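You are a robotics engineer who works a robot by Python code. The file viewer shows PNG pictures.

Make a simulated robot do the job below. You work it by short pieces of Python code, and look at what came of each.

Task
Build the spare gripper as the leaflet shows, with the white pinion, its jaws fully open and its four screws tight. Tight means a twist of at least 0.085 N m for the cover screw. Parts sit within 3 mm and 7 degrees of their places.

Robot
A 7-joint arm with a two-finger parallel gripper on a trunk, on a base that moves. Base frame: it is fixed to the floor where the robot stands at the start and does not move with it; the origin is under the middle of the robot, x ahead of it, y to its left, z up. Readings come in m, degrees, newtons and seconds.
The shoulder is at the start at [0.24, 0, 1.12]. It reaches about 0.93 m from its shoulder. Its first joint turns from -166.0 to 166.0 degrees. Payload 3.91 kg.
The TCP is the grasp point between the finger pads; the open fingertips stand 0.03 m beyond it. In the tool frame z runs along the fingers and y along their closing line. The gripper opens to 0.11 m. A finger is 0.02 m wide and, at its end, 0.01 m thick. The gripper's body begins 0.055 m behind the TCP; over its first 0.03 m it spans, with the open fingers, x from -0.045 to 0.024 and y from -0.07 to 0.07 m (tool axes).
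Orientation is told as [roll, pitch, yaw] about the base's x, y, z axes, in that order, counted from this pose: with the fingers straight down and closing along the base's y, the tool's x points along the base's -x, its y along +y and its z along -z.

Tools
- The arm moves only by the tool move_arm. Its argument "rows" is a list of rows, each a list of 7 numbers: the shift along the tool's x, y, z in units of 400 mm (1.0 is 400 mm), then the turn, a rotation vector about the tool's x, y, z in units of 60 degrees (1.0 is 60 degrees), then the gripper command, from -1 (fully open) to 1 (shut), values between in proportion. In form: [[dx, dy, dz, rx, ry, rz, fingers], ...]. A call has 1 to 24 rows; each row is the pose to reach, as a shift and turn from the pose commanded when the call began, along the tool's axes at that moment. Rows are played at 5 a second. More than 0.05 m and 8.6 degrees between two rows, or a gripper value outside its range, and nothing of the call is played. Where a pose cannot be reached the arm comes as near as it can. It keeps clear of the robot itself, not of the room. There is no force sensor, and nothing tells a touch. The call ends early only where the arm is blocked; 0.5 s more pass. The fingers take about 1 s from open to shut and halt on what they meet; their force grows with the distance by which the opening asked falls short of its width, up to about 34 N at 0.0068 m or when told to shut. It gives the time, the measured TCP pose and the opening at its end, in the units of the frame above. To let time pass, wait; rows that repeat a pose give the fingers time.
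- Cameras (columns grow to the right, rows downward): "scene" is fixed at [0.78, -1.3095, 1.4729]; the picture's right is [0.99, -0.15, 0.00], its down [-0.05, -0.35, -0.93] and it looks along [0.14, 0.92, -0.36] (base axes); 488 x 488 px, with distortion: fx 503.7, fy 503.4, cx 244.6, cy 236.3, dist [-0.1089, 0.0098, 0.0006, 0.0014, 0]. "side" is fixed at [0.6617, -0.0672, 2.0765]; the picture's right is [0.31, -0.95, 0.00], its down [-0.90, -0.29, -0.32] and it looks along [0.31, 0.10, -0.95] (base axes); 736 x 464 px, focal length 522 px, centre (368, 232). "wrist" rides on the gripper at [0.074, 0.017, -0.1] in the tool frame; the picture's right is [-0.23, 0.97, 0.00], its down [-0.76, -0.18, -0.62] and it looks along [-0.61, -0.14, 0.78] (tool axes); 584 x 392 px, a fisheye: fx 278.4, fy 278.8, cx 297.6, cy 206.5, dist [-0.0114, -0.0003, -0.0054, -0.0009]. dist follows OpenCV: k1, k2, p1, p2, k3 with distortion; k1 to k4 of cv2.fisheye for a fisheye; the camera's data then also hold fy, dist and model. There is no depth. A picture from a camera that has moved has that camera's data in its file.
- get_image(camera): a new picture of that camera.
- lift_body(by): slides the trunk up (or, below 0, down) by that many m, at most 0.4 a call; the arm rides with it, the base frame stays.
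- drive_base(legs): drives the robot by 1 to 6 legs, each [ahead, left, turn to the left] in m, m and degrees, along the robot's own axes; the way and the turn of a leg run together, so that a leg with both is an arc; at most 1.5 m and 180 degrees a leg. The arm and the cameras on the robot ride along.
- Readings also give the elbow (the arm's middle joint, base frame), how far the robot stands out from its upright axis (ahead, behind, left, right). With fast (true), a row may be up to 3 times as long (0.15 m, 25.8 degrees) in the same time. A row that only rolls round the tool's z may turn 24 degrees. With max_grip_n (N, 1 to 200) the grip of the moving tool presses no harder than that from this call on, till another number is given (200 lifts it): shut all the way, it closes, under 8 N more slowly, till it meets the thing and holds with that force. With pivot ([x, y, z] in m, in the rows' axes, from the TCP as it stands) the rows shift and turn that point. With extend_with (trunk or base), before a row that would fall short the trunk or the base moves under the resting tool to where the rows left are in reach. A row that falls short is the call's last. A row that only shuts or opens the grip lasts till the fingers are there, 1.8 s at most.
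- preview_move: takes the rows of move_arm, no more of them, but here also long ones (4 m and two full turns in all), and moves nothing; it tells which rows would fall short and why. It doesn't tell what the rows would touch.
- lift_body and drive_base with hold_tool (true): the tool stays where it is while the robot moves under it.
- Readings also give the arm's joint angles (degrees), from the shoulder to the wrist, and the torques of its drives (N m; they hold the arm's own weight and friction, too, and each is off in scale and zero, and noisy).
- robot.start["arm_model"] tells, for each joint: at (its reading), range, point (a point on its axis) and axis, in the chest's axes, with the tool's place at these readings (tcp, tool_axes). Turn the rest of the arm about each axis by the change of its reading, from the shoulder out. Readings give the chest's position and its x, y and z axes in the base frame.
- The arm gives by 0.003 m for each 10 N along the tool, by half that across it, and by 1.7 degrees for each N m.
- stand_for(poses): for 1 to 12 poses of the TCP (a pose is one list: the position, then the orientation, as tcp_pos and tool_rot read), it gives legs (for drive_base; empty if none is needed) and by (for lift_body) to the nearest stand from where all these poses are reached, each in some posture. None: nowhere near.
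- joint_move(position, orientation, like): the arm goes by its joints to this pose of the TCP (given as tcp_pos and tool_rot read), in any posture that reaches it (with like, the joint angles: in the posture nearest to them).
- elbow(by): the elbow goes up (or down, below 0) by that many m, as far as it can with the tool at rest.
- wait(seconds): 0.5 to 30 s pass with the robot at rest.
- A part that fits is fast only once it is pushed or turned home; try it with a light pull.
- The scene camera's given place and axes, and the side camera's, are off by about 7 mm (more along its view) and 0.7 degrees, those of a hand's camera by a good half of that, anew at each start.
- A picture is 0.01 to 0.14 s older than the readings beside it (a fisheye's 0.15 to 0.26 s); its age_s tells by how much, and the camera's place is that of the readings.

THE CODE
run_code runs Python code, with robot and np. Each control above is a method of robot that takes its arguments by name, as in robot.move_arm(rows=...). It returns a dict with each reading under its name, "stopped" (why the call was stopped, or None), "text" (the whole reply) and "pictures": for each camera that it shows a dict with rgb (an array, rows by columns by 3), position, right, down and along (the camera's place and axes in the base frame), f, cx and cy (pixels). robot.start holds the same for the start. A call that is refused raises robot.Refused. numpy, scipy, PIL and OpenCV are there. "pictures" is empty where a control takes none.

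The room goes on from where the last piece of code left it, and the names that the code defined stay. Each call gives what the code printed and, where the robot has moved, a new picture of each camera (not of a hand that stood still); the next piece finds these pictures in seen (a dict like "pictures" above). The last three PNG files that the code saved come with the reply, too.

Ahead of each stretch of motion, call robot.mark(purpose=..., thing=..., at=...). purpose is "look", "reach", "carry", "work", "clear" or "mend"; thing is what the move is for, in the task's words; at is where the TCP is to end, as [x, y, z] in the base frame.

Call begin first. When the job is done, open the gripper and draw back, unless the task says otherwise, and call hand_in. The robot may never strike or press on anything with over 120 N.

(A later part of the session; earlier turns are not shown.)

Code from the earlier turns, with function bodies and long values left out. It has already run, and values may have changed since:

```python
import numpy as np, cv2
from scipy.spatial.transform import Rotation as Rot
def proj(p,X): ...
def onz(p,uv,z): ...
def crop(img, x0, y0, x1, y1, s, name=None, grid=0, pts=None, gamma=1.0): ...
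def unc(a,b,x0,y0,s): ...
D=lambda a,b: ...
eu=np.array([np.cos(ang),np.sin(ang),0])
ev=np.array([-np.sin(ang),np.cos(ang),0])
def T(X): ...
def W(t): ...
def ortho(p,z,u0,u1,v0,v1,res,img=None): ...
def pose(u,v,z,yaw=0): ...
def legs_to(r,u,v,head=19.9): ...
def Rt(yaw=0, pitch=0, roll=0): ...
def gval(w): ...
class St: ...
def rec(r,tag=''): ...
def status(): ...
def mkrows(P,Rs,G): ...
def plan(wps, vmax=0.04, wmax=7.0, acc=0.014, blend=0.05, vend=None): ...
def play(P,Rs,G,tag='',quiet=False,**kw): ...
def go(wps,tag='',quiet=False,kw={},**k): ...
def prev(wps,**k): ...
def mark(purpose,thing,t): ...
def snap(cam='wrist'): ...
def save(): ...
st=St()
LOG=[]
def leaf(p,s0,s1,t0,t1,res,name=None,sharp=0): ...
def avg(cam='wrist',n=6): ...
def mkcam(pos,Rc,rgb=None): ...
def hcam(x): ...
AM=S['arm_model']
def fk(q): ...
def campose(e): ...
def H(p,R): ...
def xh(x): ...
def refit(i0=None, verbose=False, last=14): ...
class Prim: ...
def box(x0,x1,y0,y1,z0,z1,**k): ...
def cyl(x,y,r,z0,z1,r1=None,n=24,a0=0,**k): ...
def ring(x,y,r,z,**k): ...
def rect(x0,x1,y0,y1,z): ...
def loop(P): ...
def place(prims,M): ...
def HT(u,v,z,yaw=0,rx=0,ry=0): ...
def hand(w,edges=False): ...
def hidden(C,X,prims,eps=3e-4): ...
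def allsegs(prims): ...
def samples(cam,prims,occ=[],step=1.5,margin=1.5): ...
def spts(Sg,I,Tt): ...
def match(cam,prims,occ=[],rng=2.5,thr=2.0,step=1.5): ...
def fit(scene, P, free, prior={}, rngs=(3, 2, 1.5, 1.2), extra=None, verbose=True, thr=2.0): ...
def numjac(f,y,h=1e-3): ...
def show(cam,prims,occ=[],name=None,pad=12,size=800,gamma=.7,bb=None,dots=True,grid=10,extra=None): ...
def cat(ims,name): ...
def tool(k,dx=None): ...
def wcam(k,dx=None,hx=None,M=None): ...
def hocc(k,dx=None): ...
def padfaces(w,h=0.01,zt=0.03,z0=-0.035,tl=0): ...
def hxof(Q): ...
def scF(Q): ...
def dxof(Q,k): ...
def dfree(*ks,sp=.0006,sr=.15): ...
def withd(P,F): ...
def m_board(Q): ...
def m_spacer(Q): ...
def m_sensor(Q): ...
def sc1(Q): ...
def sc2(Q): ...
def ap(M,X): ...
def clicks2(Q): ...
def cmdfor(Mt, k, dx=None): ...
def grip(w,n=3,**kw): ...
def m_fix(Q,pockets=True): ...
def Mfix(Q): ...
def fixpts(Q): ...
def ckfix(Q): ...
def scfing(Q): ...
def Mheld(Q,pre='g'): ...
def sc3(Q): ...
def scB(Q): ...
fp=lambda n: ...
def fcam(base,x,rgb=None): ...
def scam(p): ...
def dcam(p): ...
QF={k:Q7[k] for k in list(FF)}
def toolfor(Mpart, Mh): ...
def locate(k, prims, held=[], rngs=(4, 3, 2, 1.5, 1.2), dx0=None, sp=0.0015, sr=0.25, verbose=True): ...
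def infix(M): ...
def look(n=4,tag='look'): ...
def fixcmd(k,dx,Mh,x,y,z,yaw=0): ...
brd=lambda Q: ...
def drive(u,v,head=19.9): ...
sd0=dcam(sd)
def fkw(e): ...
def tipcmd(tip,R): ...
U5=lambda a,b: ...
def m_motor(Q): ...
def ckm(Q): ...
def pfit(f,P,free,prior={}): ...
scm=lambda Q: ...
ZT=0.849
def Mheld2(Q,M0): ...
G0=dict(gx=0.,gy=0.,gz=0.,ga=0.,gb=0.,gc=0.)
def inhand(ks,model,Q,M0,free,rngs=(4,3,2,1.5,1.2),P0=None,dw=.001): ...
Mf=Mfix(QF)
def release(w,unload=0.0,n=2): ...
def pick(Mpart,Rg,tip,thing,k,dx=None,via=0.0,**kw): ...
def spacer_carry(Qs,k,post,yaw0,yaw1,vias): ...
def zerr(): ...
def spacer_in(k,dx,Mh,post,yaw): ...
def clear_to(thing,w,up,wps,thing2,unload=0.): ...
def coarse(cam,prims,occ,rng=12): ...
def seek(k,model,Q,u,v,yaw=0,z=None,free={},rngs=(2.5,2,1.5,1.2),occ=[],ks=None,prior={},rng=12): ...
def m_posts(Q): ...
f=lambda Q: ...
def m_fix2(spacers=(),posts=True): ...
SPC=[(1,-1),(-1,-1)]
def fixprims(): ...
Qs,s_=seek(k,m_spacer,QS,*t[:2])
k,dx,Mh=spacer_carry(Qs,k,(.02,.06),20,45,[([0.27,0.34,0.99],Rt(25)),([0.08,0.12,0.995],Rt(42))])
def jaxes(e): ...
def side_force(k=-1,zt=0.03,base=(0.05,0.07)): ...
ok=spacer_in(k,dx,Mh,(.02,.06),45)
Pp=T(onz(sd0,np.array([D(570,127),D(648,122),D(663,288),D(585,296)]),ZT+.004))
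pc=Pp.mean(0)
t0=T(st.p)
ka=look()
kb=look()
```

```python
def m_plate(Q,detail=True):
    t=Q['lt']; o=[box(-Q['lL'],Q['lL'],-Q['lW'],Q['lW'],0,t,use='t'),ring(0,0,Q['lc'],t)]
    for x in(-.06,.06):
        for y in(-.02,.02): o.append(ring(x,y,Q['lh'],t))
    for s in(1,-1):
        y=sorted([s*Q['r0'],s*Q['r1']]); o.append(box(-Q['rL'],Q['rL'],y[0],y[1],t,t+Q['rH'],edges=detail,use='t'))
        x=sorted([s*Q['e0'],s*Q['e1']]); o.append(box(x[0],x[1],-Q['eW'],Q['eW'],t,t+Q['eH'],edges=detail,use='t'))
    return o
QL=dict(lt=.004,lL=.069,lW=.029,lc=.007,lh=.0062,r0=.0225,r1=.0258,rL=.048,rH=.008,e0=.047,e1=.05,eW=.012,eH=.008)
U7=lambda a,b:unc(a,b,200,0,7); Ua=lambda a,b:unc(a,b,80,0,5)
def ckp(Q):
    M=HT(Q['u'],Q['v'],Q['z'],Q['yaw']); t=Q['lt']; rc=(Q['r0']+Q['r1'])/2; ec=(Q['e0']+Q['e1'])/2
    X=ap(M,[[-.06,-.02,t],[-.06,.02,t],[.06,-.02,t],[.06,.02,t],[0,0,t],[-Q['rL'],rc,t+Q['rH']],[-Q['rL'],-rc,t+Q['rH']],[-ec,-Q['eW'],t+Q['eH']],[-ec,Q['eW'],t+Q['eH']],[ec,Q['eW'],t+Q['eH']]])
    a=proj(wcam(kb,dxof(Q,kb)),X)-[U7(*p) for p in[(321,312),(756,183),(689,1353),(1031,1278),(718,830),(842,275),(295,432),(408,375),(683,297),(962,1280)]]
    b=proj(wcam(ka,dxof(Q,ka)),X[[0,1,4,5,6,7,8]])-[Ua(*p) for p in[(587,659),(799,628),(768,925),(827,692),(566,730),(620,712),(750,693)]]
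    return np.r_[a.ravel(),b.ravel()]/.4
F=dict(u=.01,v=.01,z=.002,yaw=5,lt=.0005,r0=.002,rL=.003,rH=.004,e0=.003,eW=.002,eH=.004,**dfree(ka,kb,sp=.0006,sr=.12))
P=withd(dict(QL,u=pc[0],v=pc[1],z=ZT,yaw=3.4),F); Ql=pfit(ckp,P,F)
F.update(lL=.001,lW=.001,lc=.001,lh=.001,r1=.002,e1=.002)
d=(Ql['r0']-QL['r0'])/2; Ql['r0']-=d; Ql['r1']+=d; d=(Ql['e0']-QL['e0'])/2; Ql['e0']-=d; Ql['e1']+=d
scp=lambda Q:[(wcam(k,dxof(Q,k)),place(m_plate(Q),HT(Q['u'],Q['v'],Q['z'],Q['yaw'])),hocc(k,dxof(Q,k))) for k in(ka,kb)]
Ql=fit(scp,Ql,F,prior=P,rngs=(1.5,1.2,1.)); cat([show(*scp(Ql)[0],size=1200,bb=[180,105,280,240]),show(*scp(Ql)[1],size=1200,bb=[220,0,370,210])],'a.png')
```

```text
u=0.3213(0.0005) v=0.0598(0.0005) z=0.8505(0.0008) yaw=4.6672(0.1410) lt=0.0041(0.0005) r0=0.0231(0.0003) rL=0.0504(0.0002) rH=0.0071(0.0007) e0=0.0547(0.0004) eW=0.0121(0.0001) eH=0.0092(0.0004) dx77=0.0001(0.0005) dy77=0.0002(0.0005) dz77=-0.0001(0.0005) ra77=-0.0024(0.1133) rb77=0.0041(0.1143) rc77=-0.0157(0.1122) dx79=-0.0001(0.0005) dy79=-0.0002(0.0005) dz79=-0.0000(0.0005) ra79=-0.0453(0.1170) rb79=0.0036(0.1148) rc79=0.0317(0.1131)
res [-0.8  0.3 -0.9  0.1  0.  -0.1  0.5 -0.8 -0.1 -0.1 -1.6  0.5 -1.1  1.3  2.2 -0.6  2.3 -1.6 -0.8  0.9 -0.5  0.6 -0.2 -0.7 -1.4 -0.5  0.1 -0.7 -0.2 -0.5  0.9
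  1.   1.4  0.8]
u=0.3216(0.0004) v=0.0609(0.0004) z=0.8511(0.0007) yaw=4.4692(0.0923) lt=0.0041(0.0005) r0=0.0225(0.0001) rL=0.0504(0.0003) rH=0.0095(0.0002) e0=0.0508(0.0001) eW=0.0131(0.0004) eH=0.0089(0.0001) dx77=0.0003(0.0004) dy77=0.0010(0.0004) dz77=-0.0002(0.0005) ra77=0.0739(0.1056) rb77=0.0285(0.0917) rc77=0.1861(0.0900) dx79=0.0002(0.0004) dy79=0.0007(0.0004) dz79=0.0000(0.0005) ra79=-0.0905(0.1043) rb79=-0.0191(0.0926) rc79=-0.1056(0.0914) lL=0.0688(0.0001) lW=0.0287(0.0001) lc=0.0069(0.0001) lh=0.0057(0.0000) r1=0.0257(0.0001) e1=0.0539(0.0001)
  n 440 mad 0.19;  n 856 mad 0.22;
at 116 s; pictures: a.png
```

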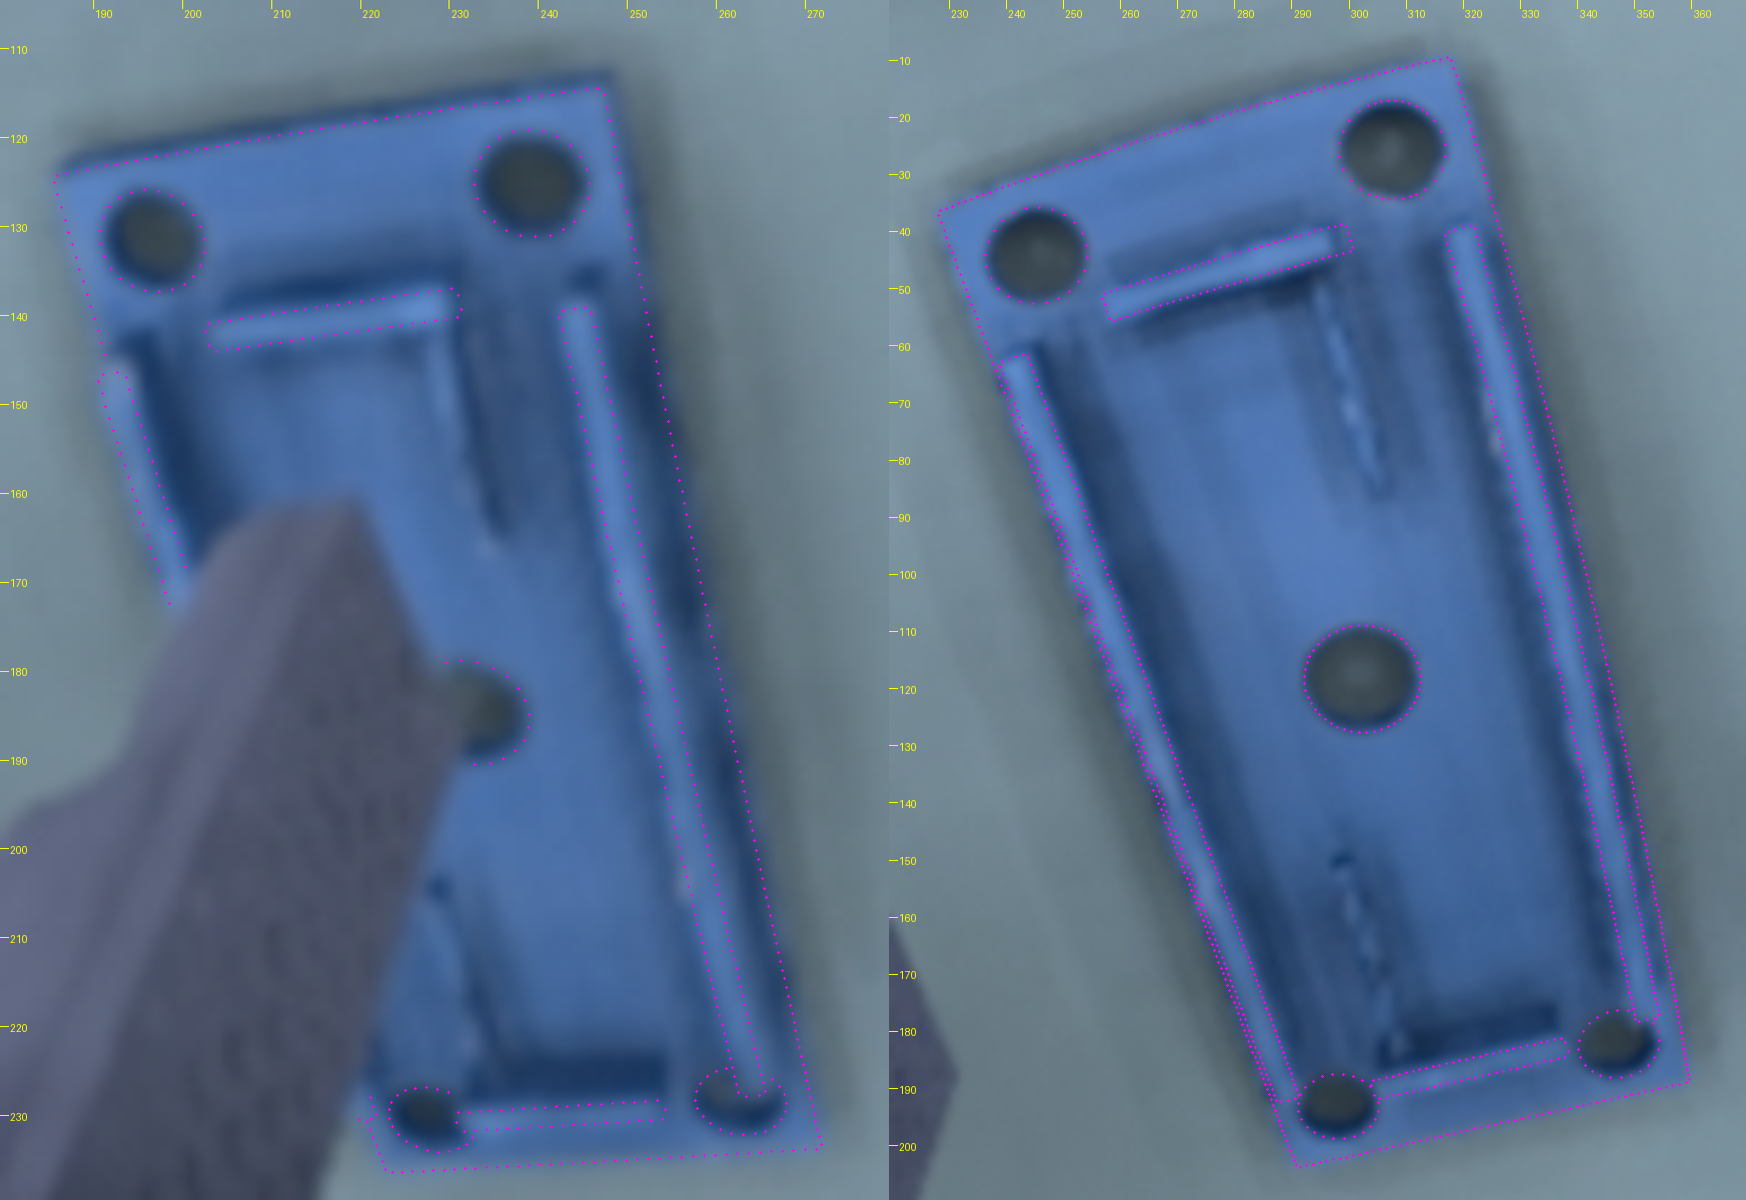

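```python
QL={k_:Ql[k_] for k_ in QL}; QL['lt']=.0055; zl=Ql['z']+Ql['lt']
Mp=HT(Ql['u'],Ql['v'],zl-QL['lt'],Ql['yaw'])
M0=pick(Mp,Rt(Ql['yaw']),[Ql['u'],Ql['v'],zl+.001],'blue guide plate',kb,dxof(Ql,kb),via=.02)
t0=T(st.p); t,R=fixcmd(len(LOG)-1,None,M0,0,0,.0323+.006,-90); print(t)
wp=[(t0+[0,0,.07],None),([0.22,0.09,1.0],Rt(-25)),([0.06,0.02,1.0],Rt(-82)),(t+[0,0,.02],R),(t,R)]; prev(wp)
assert .047<st.r['grip_width']<.054
mark('carry','blue guide plate',t); go(wp,'plate_over',blend=.04); k=look(); refit()
Qh,s1=inhand([k],m_plate,QL,M0,dict(gx=.002,gy=.001,gz=.001,ga=.4,gb=.6,gc=.6)); Mh=Mheld2(Qh,M0)
dx,s_=locate(k,fixprims(),place(m_plate(QL),Mh)); print(infix(tool(k,dx)@Mh))
cat([show(*s1[0],size=1200,bb=[190,0,410,260]),],'a.png'); show(*s_,size=1200,bb=[150,0,450,260],name='b.png')
```

```text
#81 t 119.0 T [0.3216 0.0605 0.8882] rpy [-0.2 -0.1  4.7] w 0.0512 | meas-cmd mm [0.1 0.3 2. ] deg [-0.28 -0.14  0.12] stopped None
   q [-19.0, 79.5, 84.4, 66.5, -78.1, -90.6, -51.0] tq [0.82, 28.53, -7.06, 2.13, 0.01, 0.09, 0.08] elbow [0.044  0.3001 1.095 ] chest z 1.1572
[-0.0045 -0.0069  0.9771]
19 rows; every row is in reach
#82 t 123.2 T [-0.0042 -0.0081  0.9765] rpy [  0.1   0.  -90. ] w 0.0512 | meas-cmd mm [ 0.3 -1.2 -0.6] deg [-0.   -0.1   0.08] stopped None
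   q [-26.4, 80.9, 81.6, 129.9, -88.2, -102.2, -12.2] tq [0.18, 18.16, -6.78, 1.02, 0.1, 0.14, 0.01] elbow [0.0345 0.343  1.1059] chest z 1.1577
gx=-0.0005(0.0000) gy=0.0002(0.0000) gz=-0.0011(0.0001) ga=-0.5856(0.1773) gb=0.0217(0.0796) gc=-0.2756(0.0290)
  n 819 mad 0.34;
dx83=0.0004(0.0005) dy83=-0.0010(0.0002) dz83=-0.0023(0.0005) ra83=0.3156(0.1383) rb83=-0.0409(0.2342) rc83=-0.0988(0.1064)
  n 109 mad 0.13;
(array([ 0.71, -0.74, 34.91]), array([ -0.5 ,   0.31, -90.32]))
at 124 s; pictures: scene, wrist, side, a.png, b.png
```

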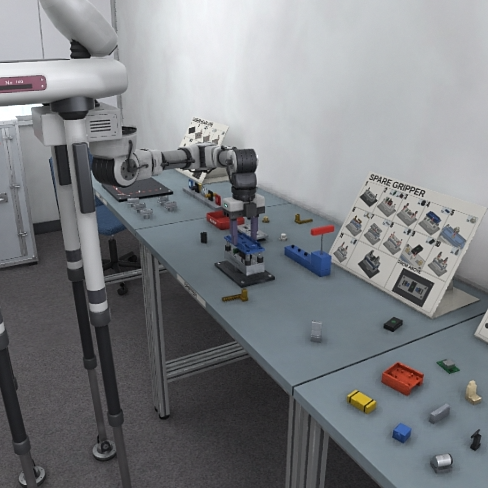

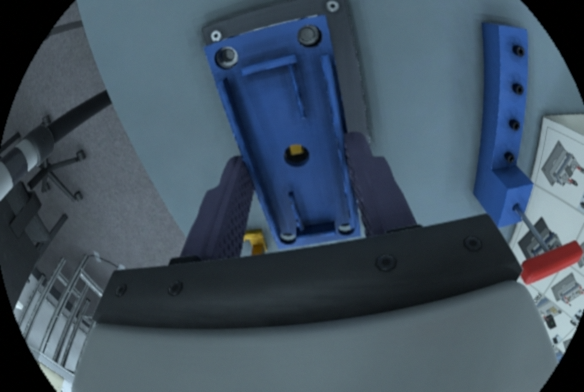

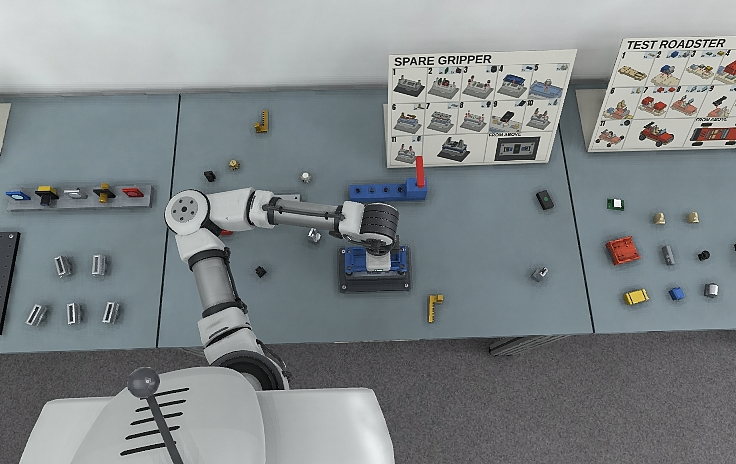

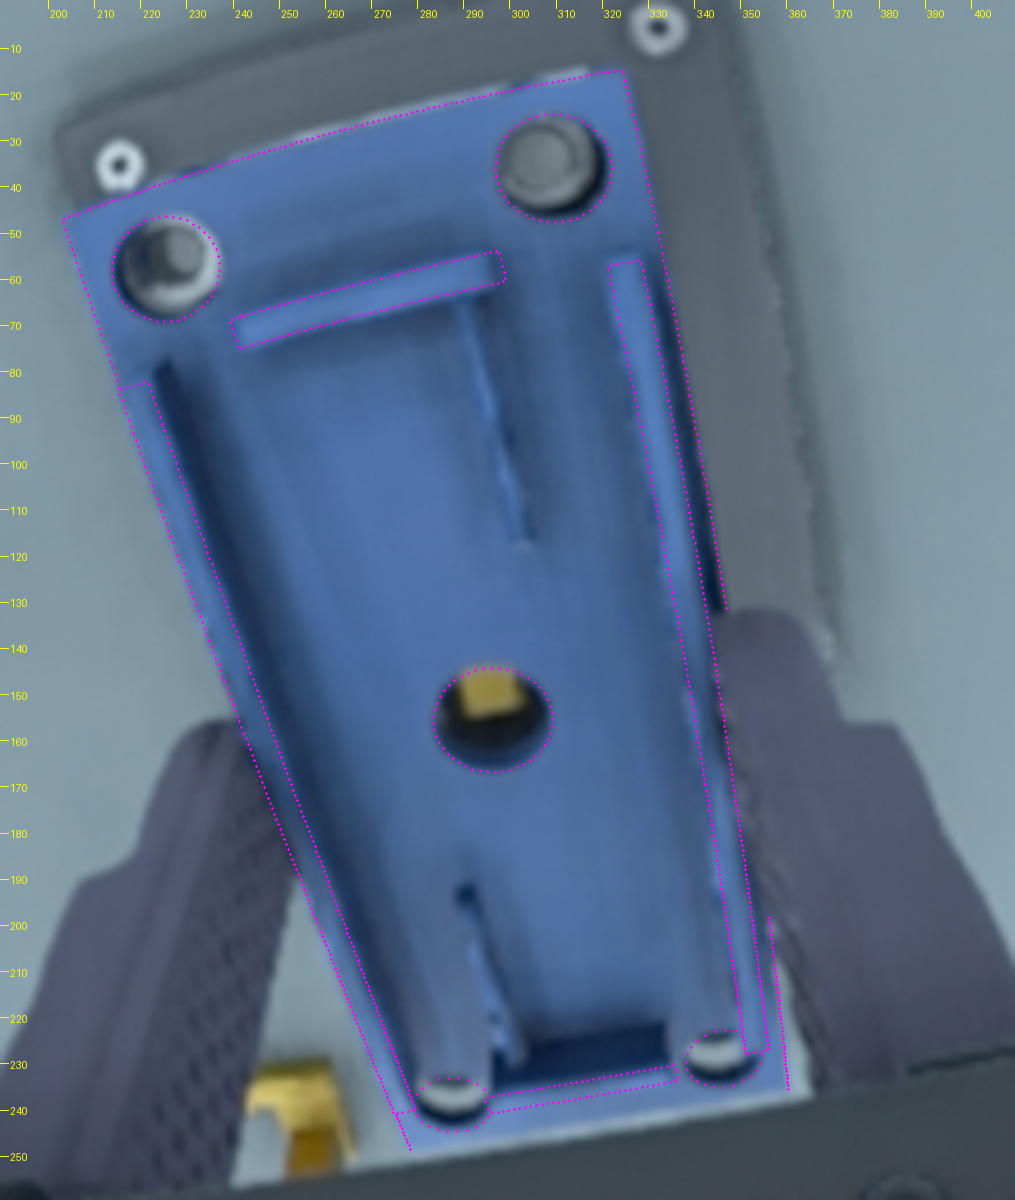

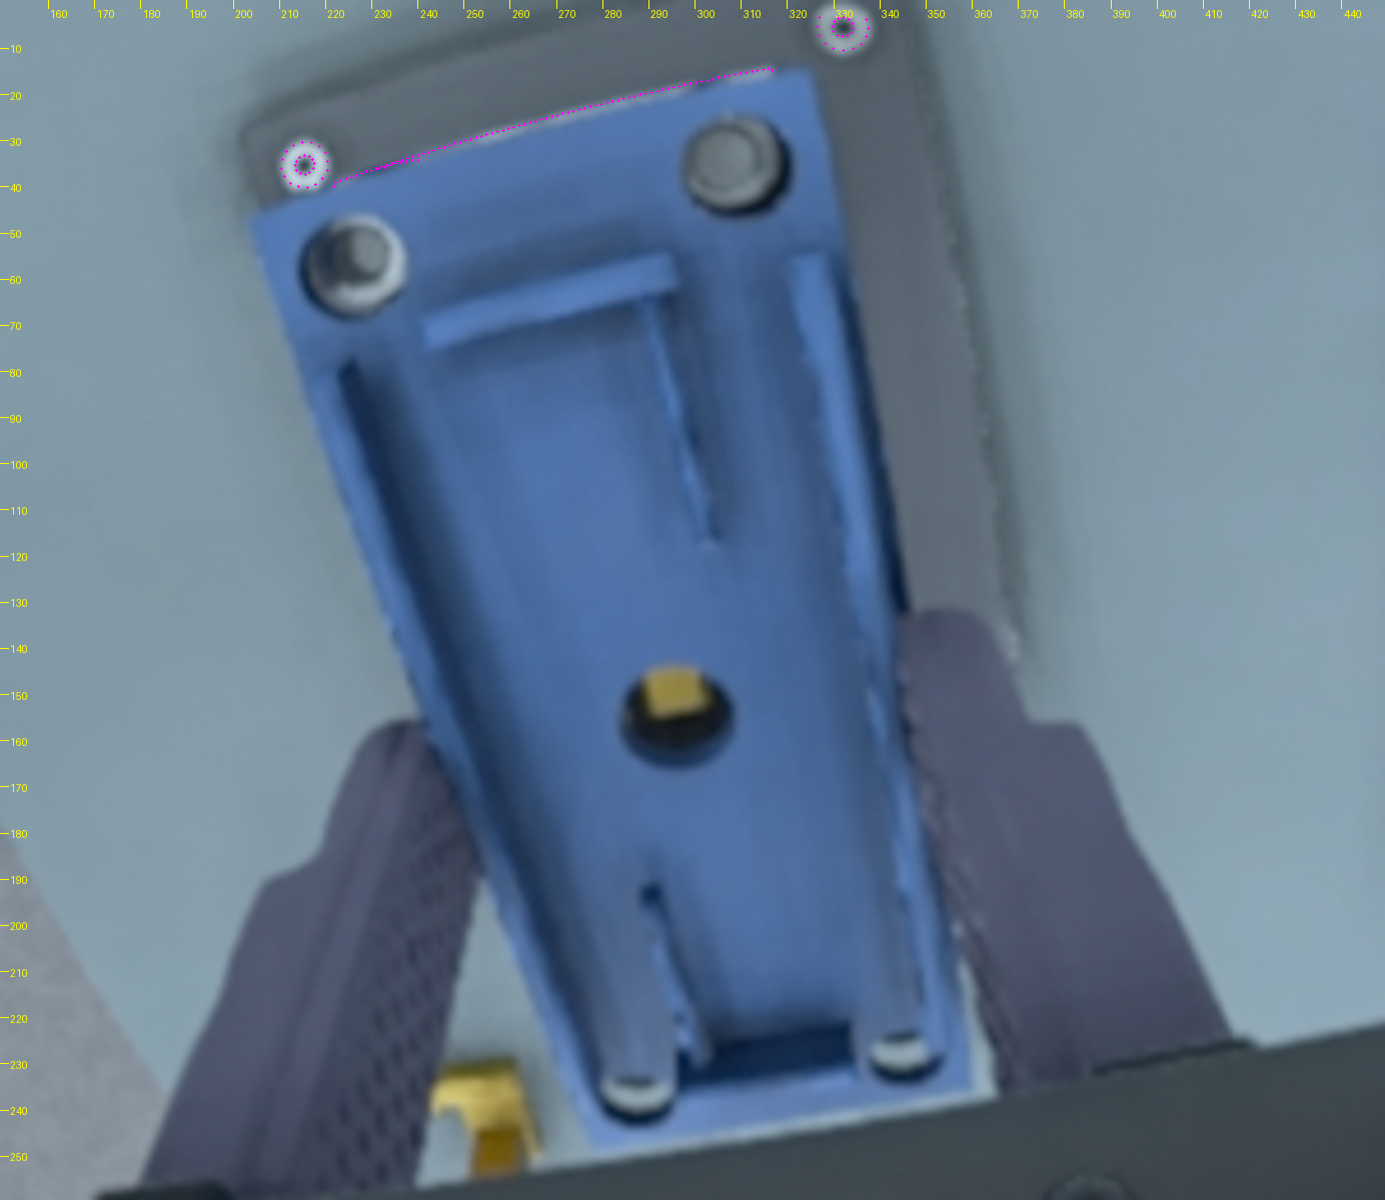

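```python
def m_plate2(Q): 
    o=m_plate(Q,False); return o
Qh,s1=inhand([k],m_plate2,QL,M0,dict(gx=.002,gy=.001,gz=.001,ga=.4,gb=.6,gc=.6,lh=.0005,lc=.0005,lW=.0003,lL=.0003),rngs=(1.5,1.2,1.),P0={n:Qh[n] for n in G0}); Mh=Mheld2(Qh,M0)
vis=[ring(x,.06,.003,.0323) for x in(-.02,.02)]+[rect(-.004,.004,-.004,.004,.031)]
for x in(-QF['oa'],QF['oa']): vis+=[ring(x,QF['ob'],QF['oR'],QF['oz'],n=16),ring(x,QF['ob'],QF['or'],QF['oz'],n=12)]
dx,s_=locate(k,place(vis,Mf),[],dx0=dx,rngs=(2,1.5,1.2),sr=.15); print(infix(tool(k,dx)@Mh))
pr=place(vis+[ring(x,y,.0055,.0323) for x in(-.02,.02) for y in(-.06,.06)],Mf); pl=place(m_plate2(Qh),tool(k,dx)@Mh)
cat([show(s_[0],pr+[p for p in pl if not p.solid],[],size=600,bb=b,gamma=.9) for b in([208,40,244,76],[292,17,328,53],[278,135,314,171])],'a.png')
cat([show(s_[0],pr+[p for p in pl if not p.solid],[],size=600,bb=b,gamma=.9) for b in([270,220,306,256],[328,210,364,246])],'b.png')
scC=avg('scene',8); cat([show(scam(scC),fixprims()+place(m_plate(QL),tool(k,dx)@Mh),hocc(k,dx),bb=[215,220,275,280],size=900,dots=d_) for d_ in(1,0)],'c.png')
```

```text
gx=-0.0006(0.0001) gy=0.0001(0.0000) gz=-0.0013(0.0001) ga=-0.0585(0.2429) gb=-0.0058(0.1133) gc=-0.3140(0.0335) lh=0.0057(0.0000) lc=0.0070(0.0001) lW=0.0288(0.0001) lL=0.0687(0.0001)
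  n 365 mad 0.11;
dx83=0.0000(0.0001) dy83=-0.0002(0.0001) dz83=-0.0016(0.0003) ra83=-0.0603(0.0891) rb83=-0.1309(0.0820) rc83=-0.1772(0.0880)
  n 112 mad 0.27;
(array([ 0.33, -0.06, 35.44]), array([  0.12,  -0.09, -90.43]))
at 124 s; pictures: a.png, b.png, c.png
```

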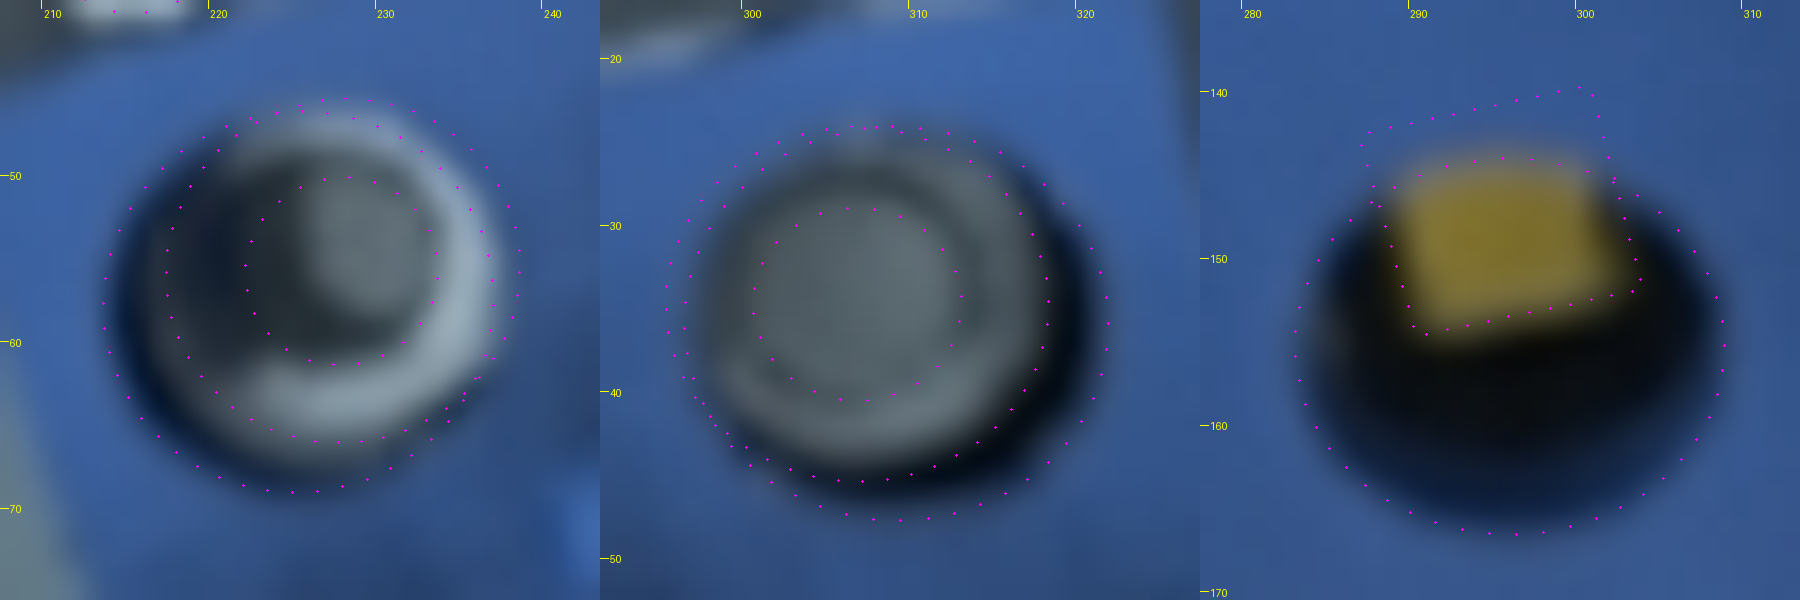

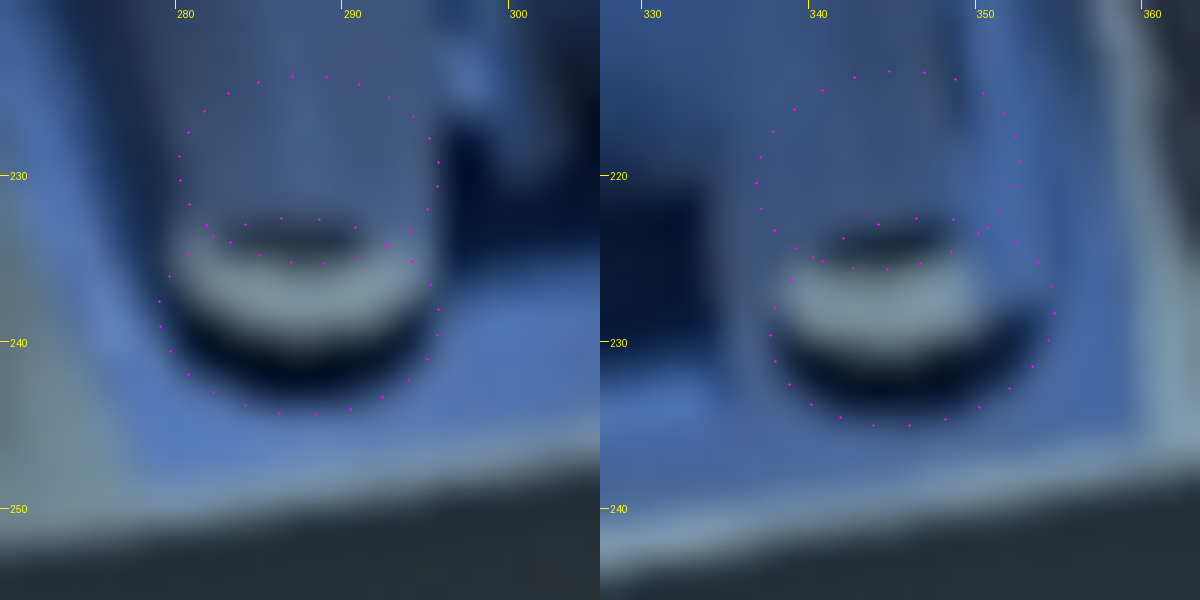

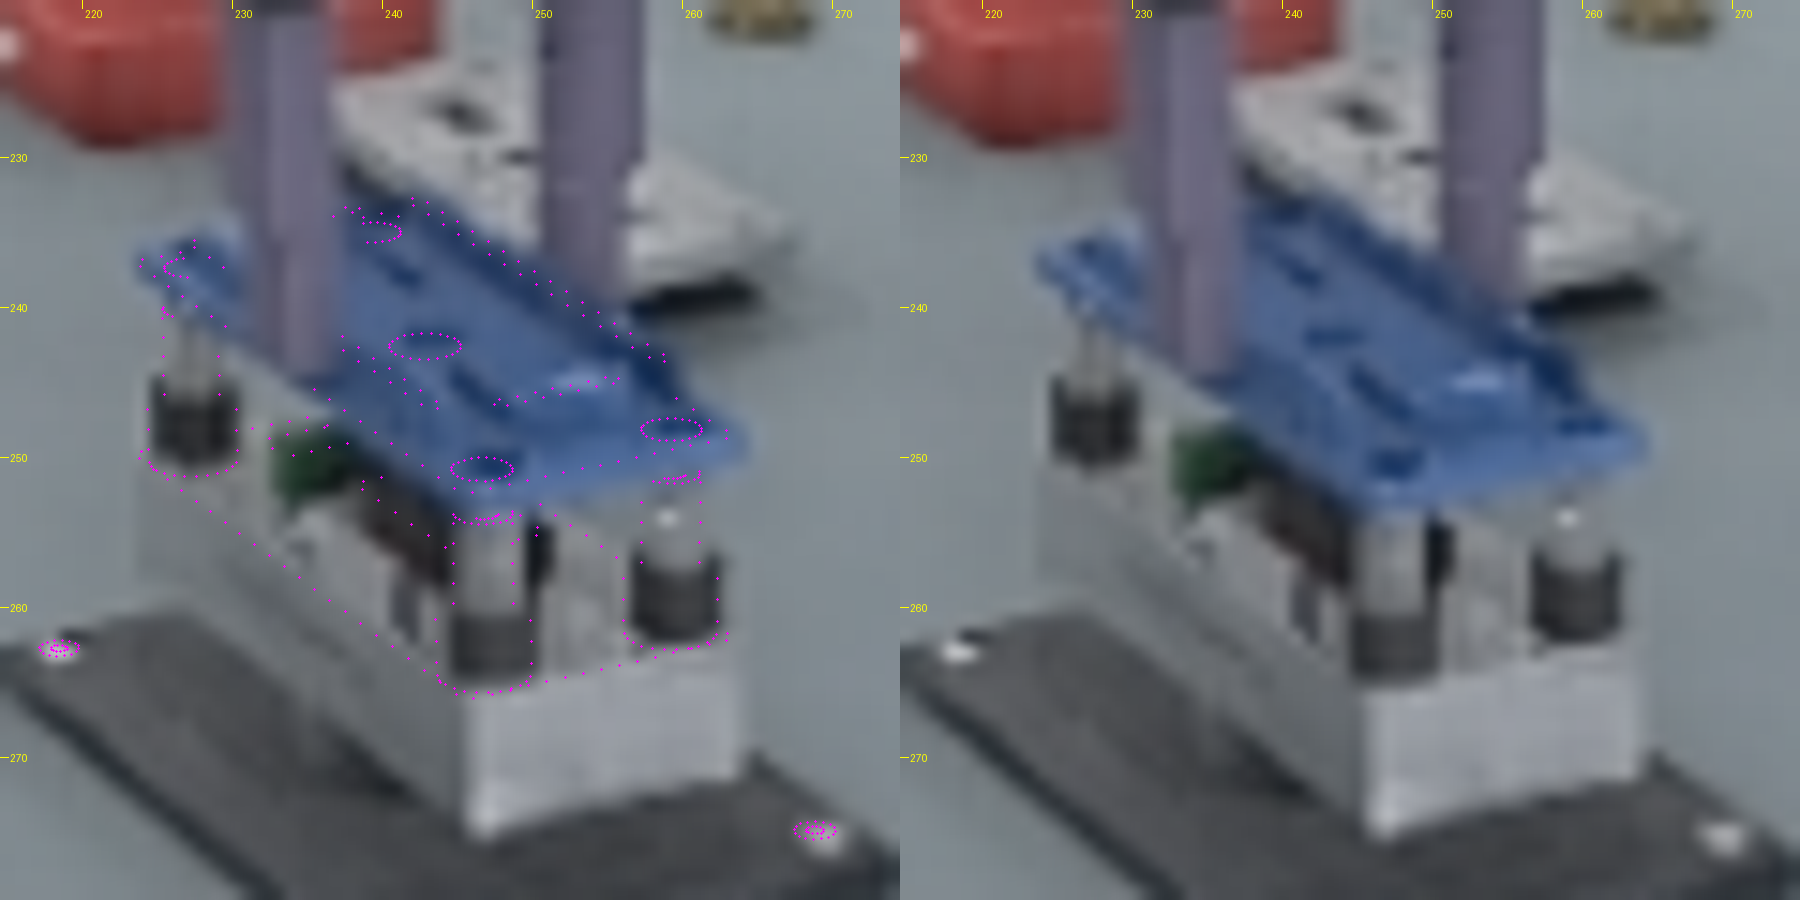

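```python
_tf=Prim.tf
def tf2(s,M):
    o=_tf(s,M)
    if getattr(s,'holes',None): o.holes=[(M[:3,:3]@np.array(c)+M[:3,3],r) for c,r in s.holes]
    return o
Prim.tf=tf2
def hidden(C,X,prims,eps=3e-4):
    D=X-C; L=np.linalg.norm(D,axis=1); D=D/L[:,None]; hid=np.zeros(len(X),bool)
    for p in prims:
        if not p.solid: continue
        N,d=p.planes(); den=D@N.T; num=(d-1e-4)-N@C
        with np.errstate(divide='ignore',invalid='ignore'): t=num/den
        t0=np.where(den<0,t,-np.inf).max(1); t1=np.where(den>0,t,np.inf).min(1); h=(t0<t1)&(t0<L-eps)&(t1>0)
        if getattr(p,'holes',None):
            up=N[-1]; a=C+D*np.nan_to_num(t0,posinf=0,neginf=0)[:,None]; b=C+D*np.minimum(np.nan_to_num(t1,posinf=0,neginf=0),L)[:,None]
            for c,r in p.holes:
                rad=lambda P:np.linalg.norm(np.cross(P-c,up),axis=1); h&=~((rad(a)<r)&(rad(b)<r+3e-4))
        hid|=h
    return hid
def m_plate3(Q,detail=True,m=.0004):
    o=m_plate(Q,detail); o[0].holes=[([x,y,Q['lt']],Q['lh']-m) for x in(-.06,.06) for y in(-.02,.02)]+[([0,0,Q['lt']],Q['lc']-m)]; return o
vis=[ring(x,y,.0054,.0323,n=36) for x in(-.02,.02) for y in(-.06,.06)]+[rect(-.0037,.0037,-.0037,.0037,.031)]
for x in(-QF['oa'],QF['oa']): vis+=[ring(x,QF['ob'],QF['oR'],QF['oz'],n=16),ring(x,QF['ob'],QF['or'],QF['oz'],n=12)]
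dx,s_=locate(k,place(vis,Mf),place(m_plate3(Qh),Mh),dx0=dx,rngs=(2,1.5,1.2),sr=.15); print(infix(tool(k,dx)@Mh))
cat([show(*s_,size=360,bb=b,gamma=.9) for b in([208,40,244,76],[292,17,328,53],[278,135,314,171],[270,220,306,256],[328,210,364,246])],'a.png')
```

```text
dx83=0.0004(0.0002) dy83=-0.0008(0.0001) dz83=-0.0022(0.0002) ra83=0.1993(0.0825) rb83=-0.0416(0.0869) rc83=-0.0953(0.0832)
  n 105 mad 0.20;
(array([ 0.62, -0.52, 34.82]), array([  0.03,   0.17, -90.35]))
at 124 s; pictures: a.png
```

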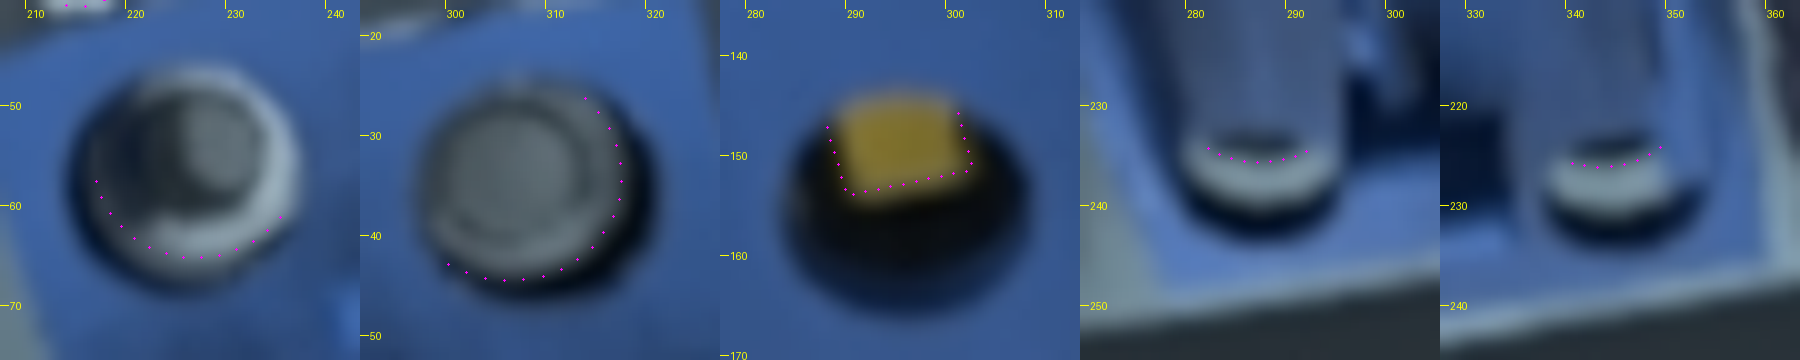

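```python
z0=zerr(); kp,dxp=k,list(dx); dxp[0]-=.0001; dxp[1]+=.0001
c=lambda z,x=0,y=0,a=0:fixcmd(kp,dxp,Mh,x,y,z,-90+a)
mark('carry','blue guide plate',c(.013)[0])
go([c(.034),c(.028)],'plate_start',acc=.0015,vmax=.003,blend=.0005); k=look(); status(); print('zerr',(zerr()-z0)*1000,side_force())
Qh2,s1=inhand([k],m_plate2,Qh,M0,dict(gx=.002,gy=.001,gz=.001,ga=.4,gb=1.5,gc=.6),rngs=(3,2,1.5,1.2,1.),P0={n:Qh[n] for n in G0})
show(*s1[0],size=1100,bb=[190,0,410,260],name='a.png',dots=False)
```

```text
#84 t 124.7 T [-0.006  -0.0075  0.9701] rpy [  0.1   0.1 -89.9] w 0.0512 | meas-cmd mm [-1.1 -0.7 -0.2] deg [ 0.29 -0.08 -0.23] stopped None
   q [-27.3, 85.1, 85.9, 130.1, -88.8, -96.3, -12.2] tq [-0.13, 17.84, -7.53, 0.9, 0.11, 0.02, -0.05] elbow [0.0368 0.3491 1.1379] chest z 1.165
#85 t 125.2 T [-0.006  -0.0075  0.9701] rpy [  0.1   0.  -89.8] w 0.0512 | meas-cmd mm [-1.1 -0.7 -0.2] deg [ 0.19 -0.08 -0.13] stopped None
   q [-27.4, 85.1, 85.9, 130.1, -88.8, -96.3, -12.2] tq [1.11, 18.0, -7.15, 0.75, 0.18, -0.1, 0.04] elbow [0.0368 0.3491 1.1379] chest z 1.165
zerr 0.5258524534202946 [-0.7 -0.6]
gx=-0.0007(0.0000) gy=0.0001(0.0000) gz=-0.0009(0.0001) ga=0.0476(0.2573) gb=-0.0586(0.1049) gc=-0.3460(0.0349)
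  n 368 mad 0.20;
at 125 s; pictures: scene, wrist, side, a.png
```

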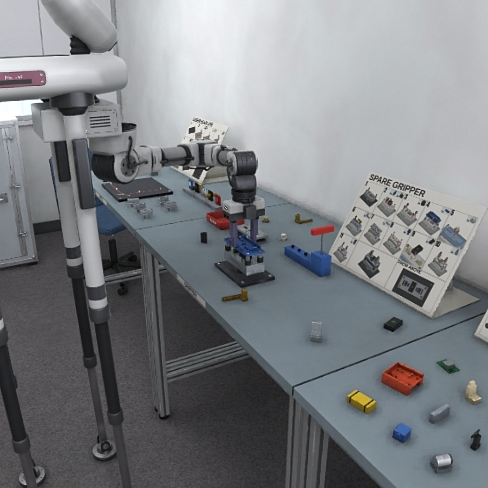

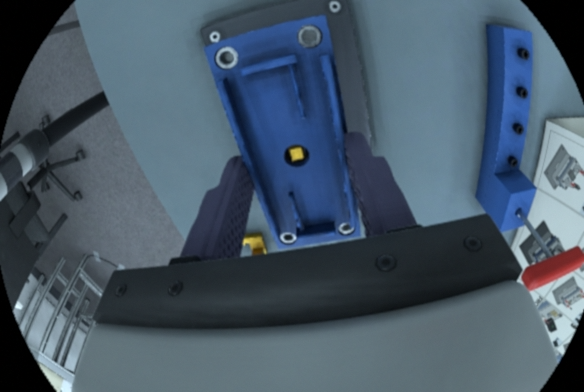

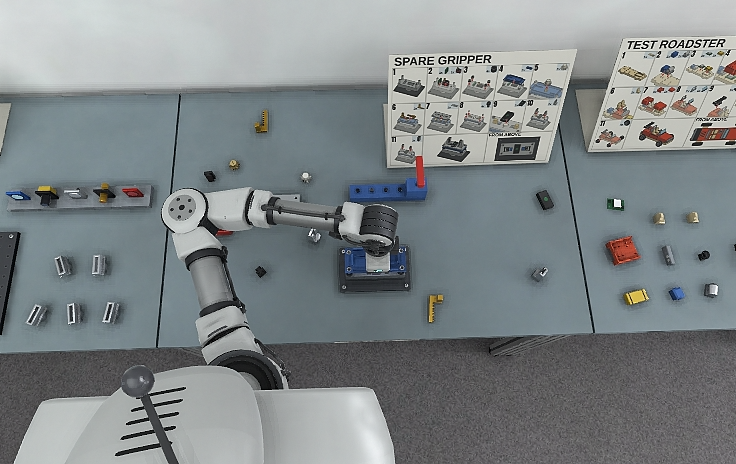

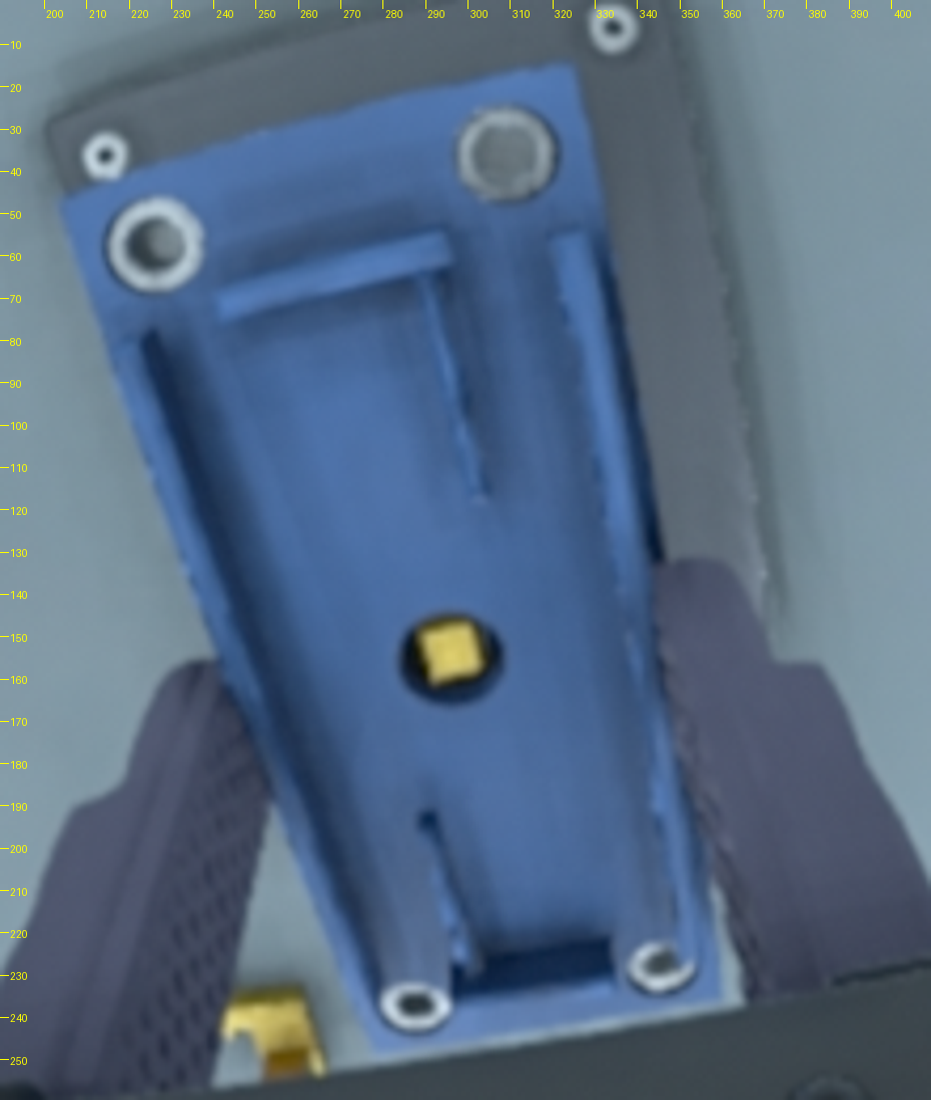

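```python
go([c(.011)],'plate_in',acc=.003,vmax=.005); k=look(); status(); print('zerr',(zerr()-z0)*1000,side_force())
for e in LOG[-2:]: e['contact']=True
Qh2,s1=inhand([k],m_plate2,Qh,M0,dict(gx=.002,gy=.001,gz=.001,ga=.4,gb=1.5,gc=.6),rngs=(3,2,1.5,1.2,1.),P0={n:Qh[n] for n in G0}); Mh=Mheld2(Qh2,M0)
dx,s_=locate(k,fixprims(),place(m_plate(Qh),Mh),dx0=dx); print(infix(tool(k,dx)@Mh))
show(*s_,size=1100,bb=[190,0,410,260],name='a.png')
```

```text
#86 t 126.4 T [-0.004  -0.0076  0.9546] rpy [  0.   -0.1 -89.9] w 0.0512 | meas-cmd mm [ 0.9 -0.8  1.3] deg [ 0.09  0.02 -0.23] stopped None
   q [-27.7, 83.8, 87.9, 130.2, -86.6, -95.4, -11.8] tq [1.85, 16.45, -5.13, 1.01, -0.04, -0.38, -0.05] elbow [0.0329 0.3523 1.1279] chest z 1.1651
#87 t 126.9 T [-0.0039 -0.0076  0.9546] rpy [ -0.1  -0.1 -89.9] w 0.0512 | meas-cmd mm [ 1.  -0.8  1.3] deg [ 0.09  0.12 -0.23] stopped None
   q [-27.7, 83.8, 87.9, 130.1, -86.7, -95.4, -11.8] tq [1.46, 16.71, -5.48, 1.09, 0.03, 0.03, 0.01] elbow [0.0329 0.3523 1.1279] chest z 1.165
zerr 2.304116242028753 [ 0.  -0.2]
gx=-0.0009(0.0000) gy=0.0001(0.0000) gz=-0.0007(0.0001) ga=0.0766(0.3238) gb=-0.1046(0.1721) gc=-0.3815(0.0391)
  n 302 mad 0.26;
dx87=0.0002(0.0001) dy87=-0.0005(0.0001) dz87=0.0015(0.0001) ra87=0.1306(0.0669) rb87=-0.0222(0.0732) rc87=-0.3299(0.0470)
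  n 252 mad 0.20;
(array([-0.11,  0.51, 15.24]), array([  0.12,  -0.17, -90.3 ]))
at 127 s; pictures: scene, wrist, side, a.png
```

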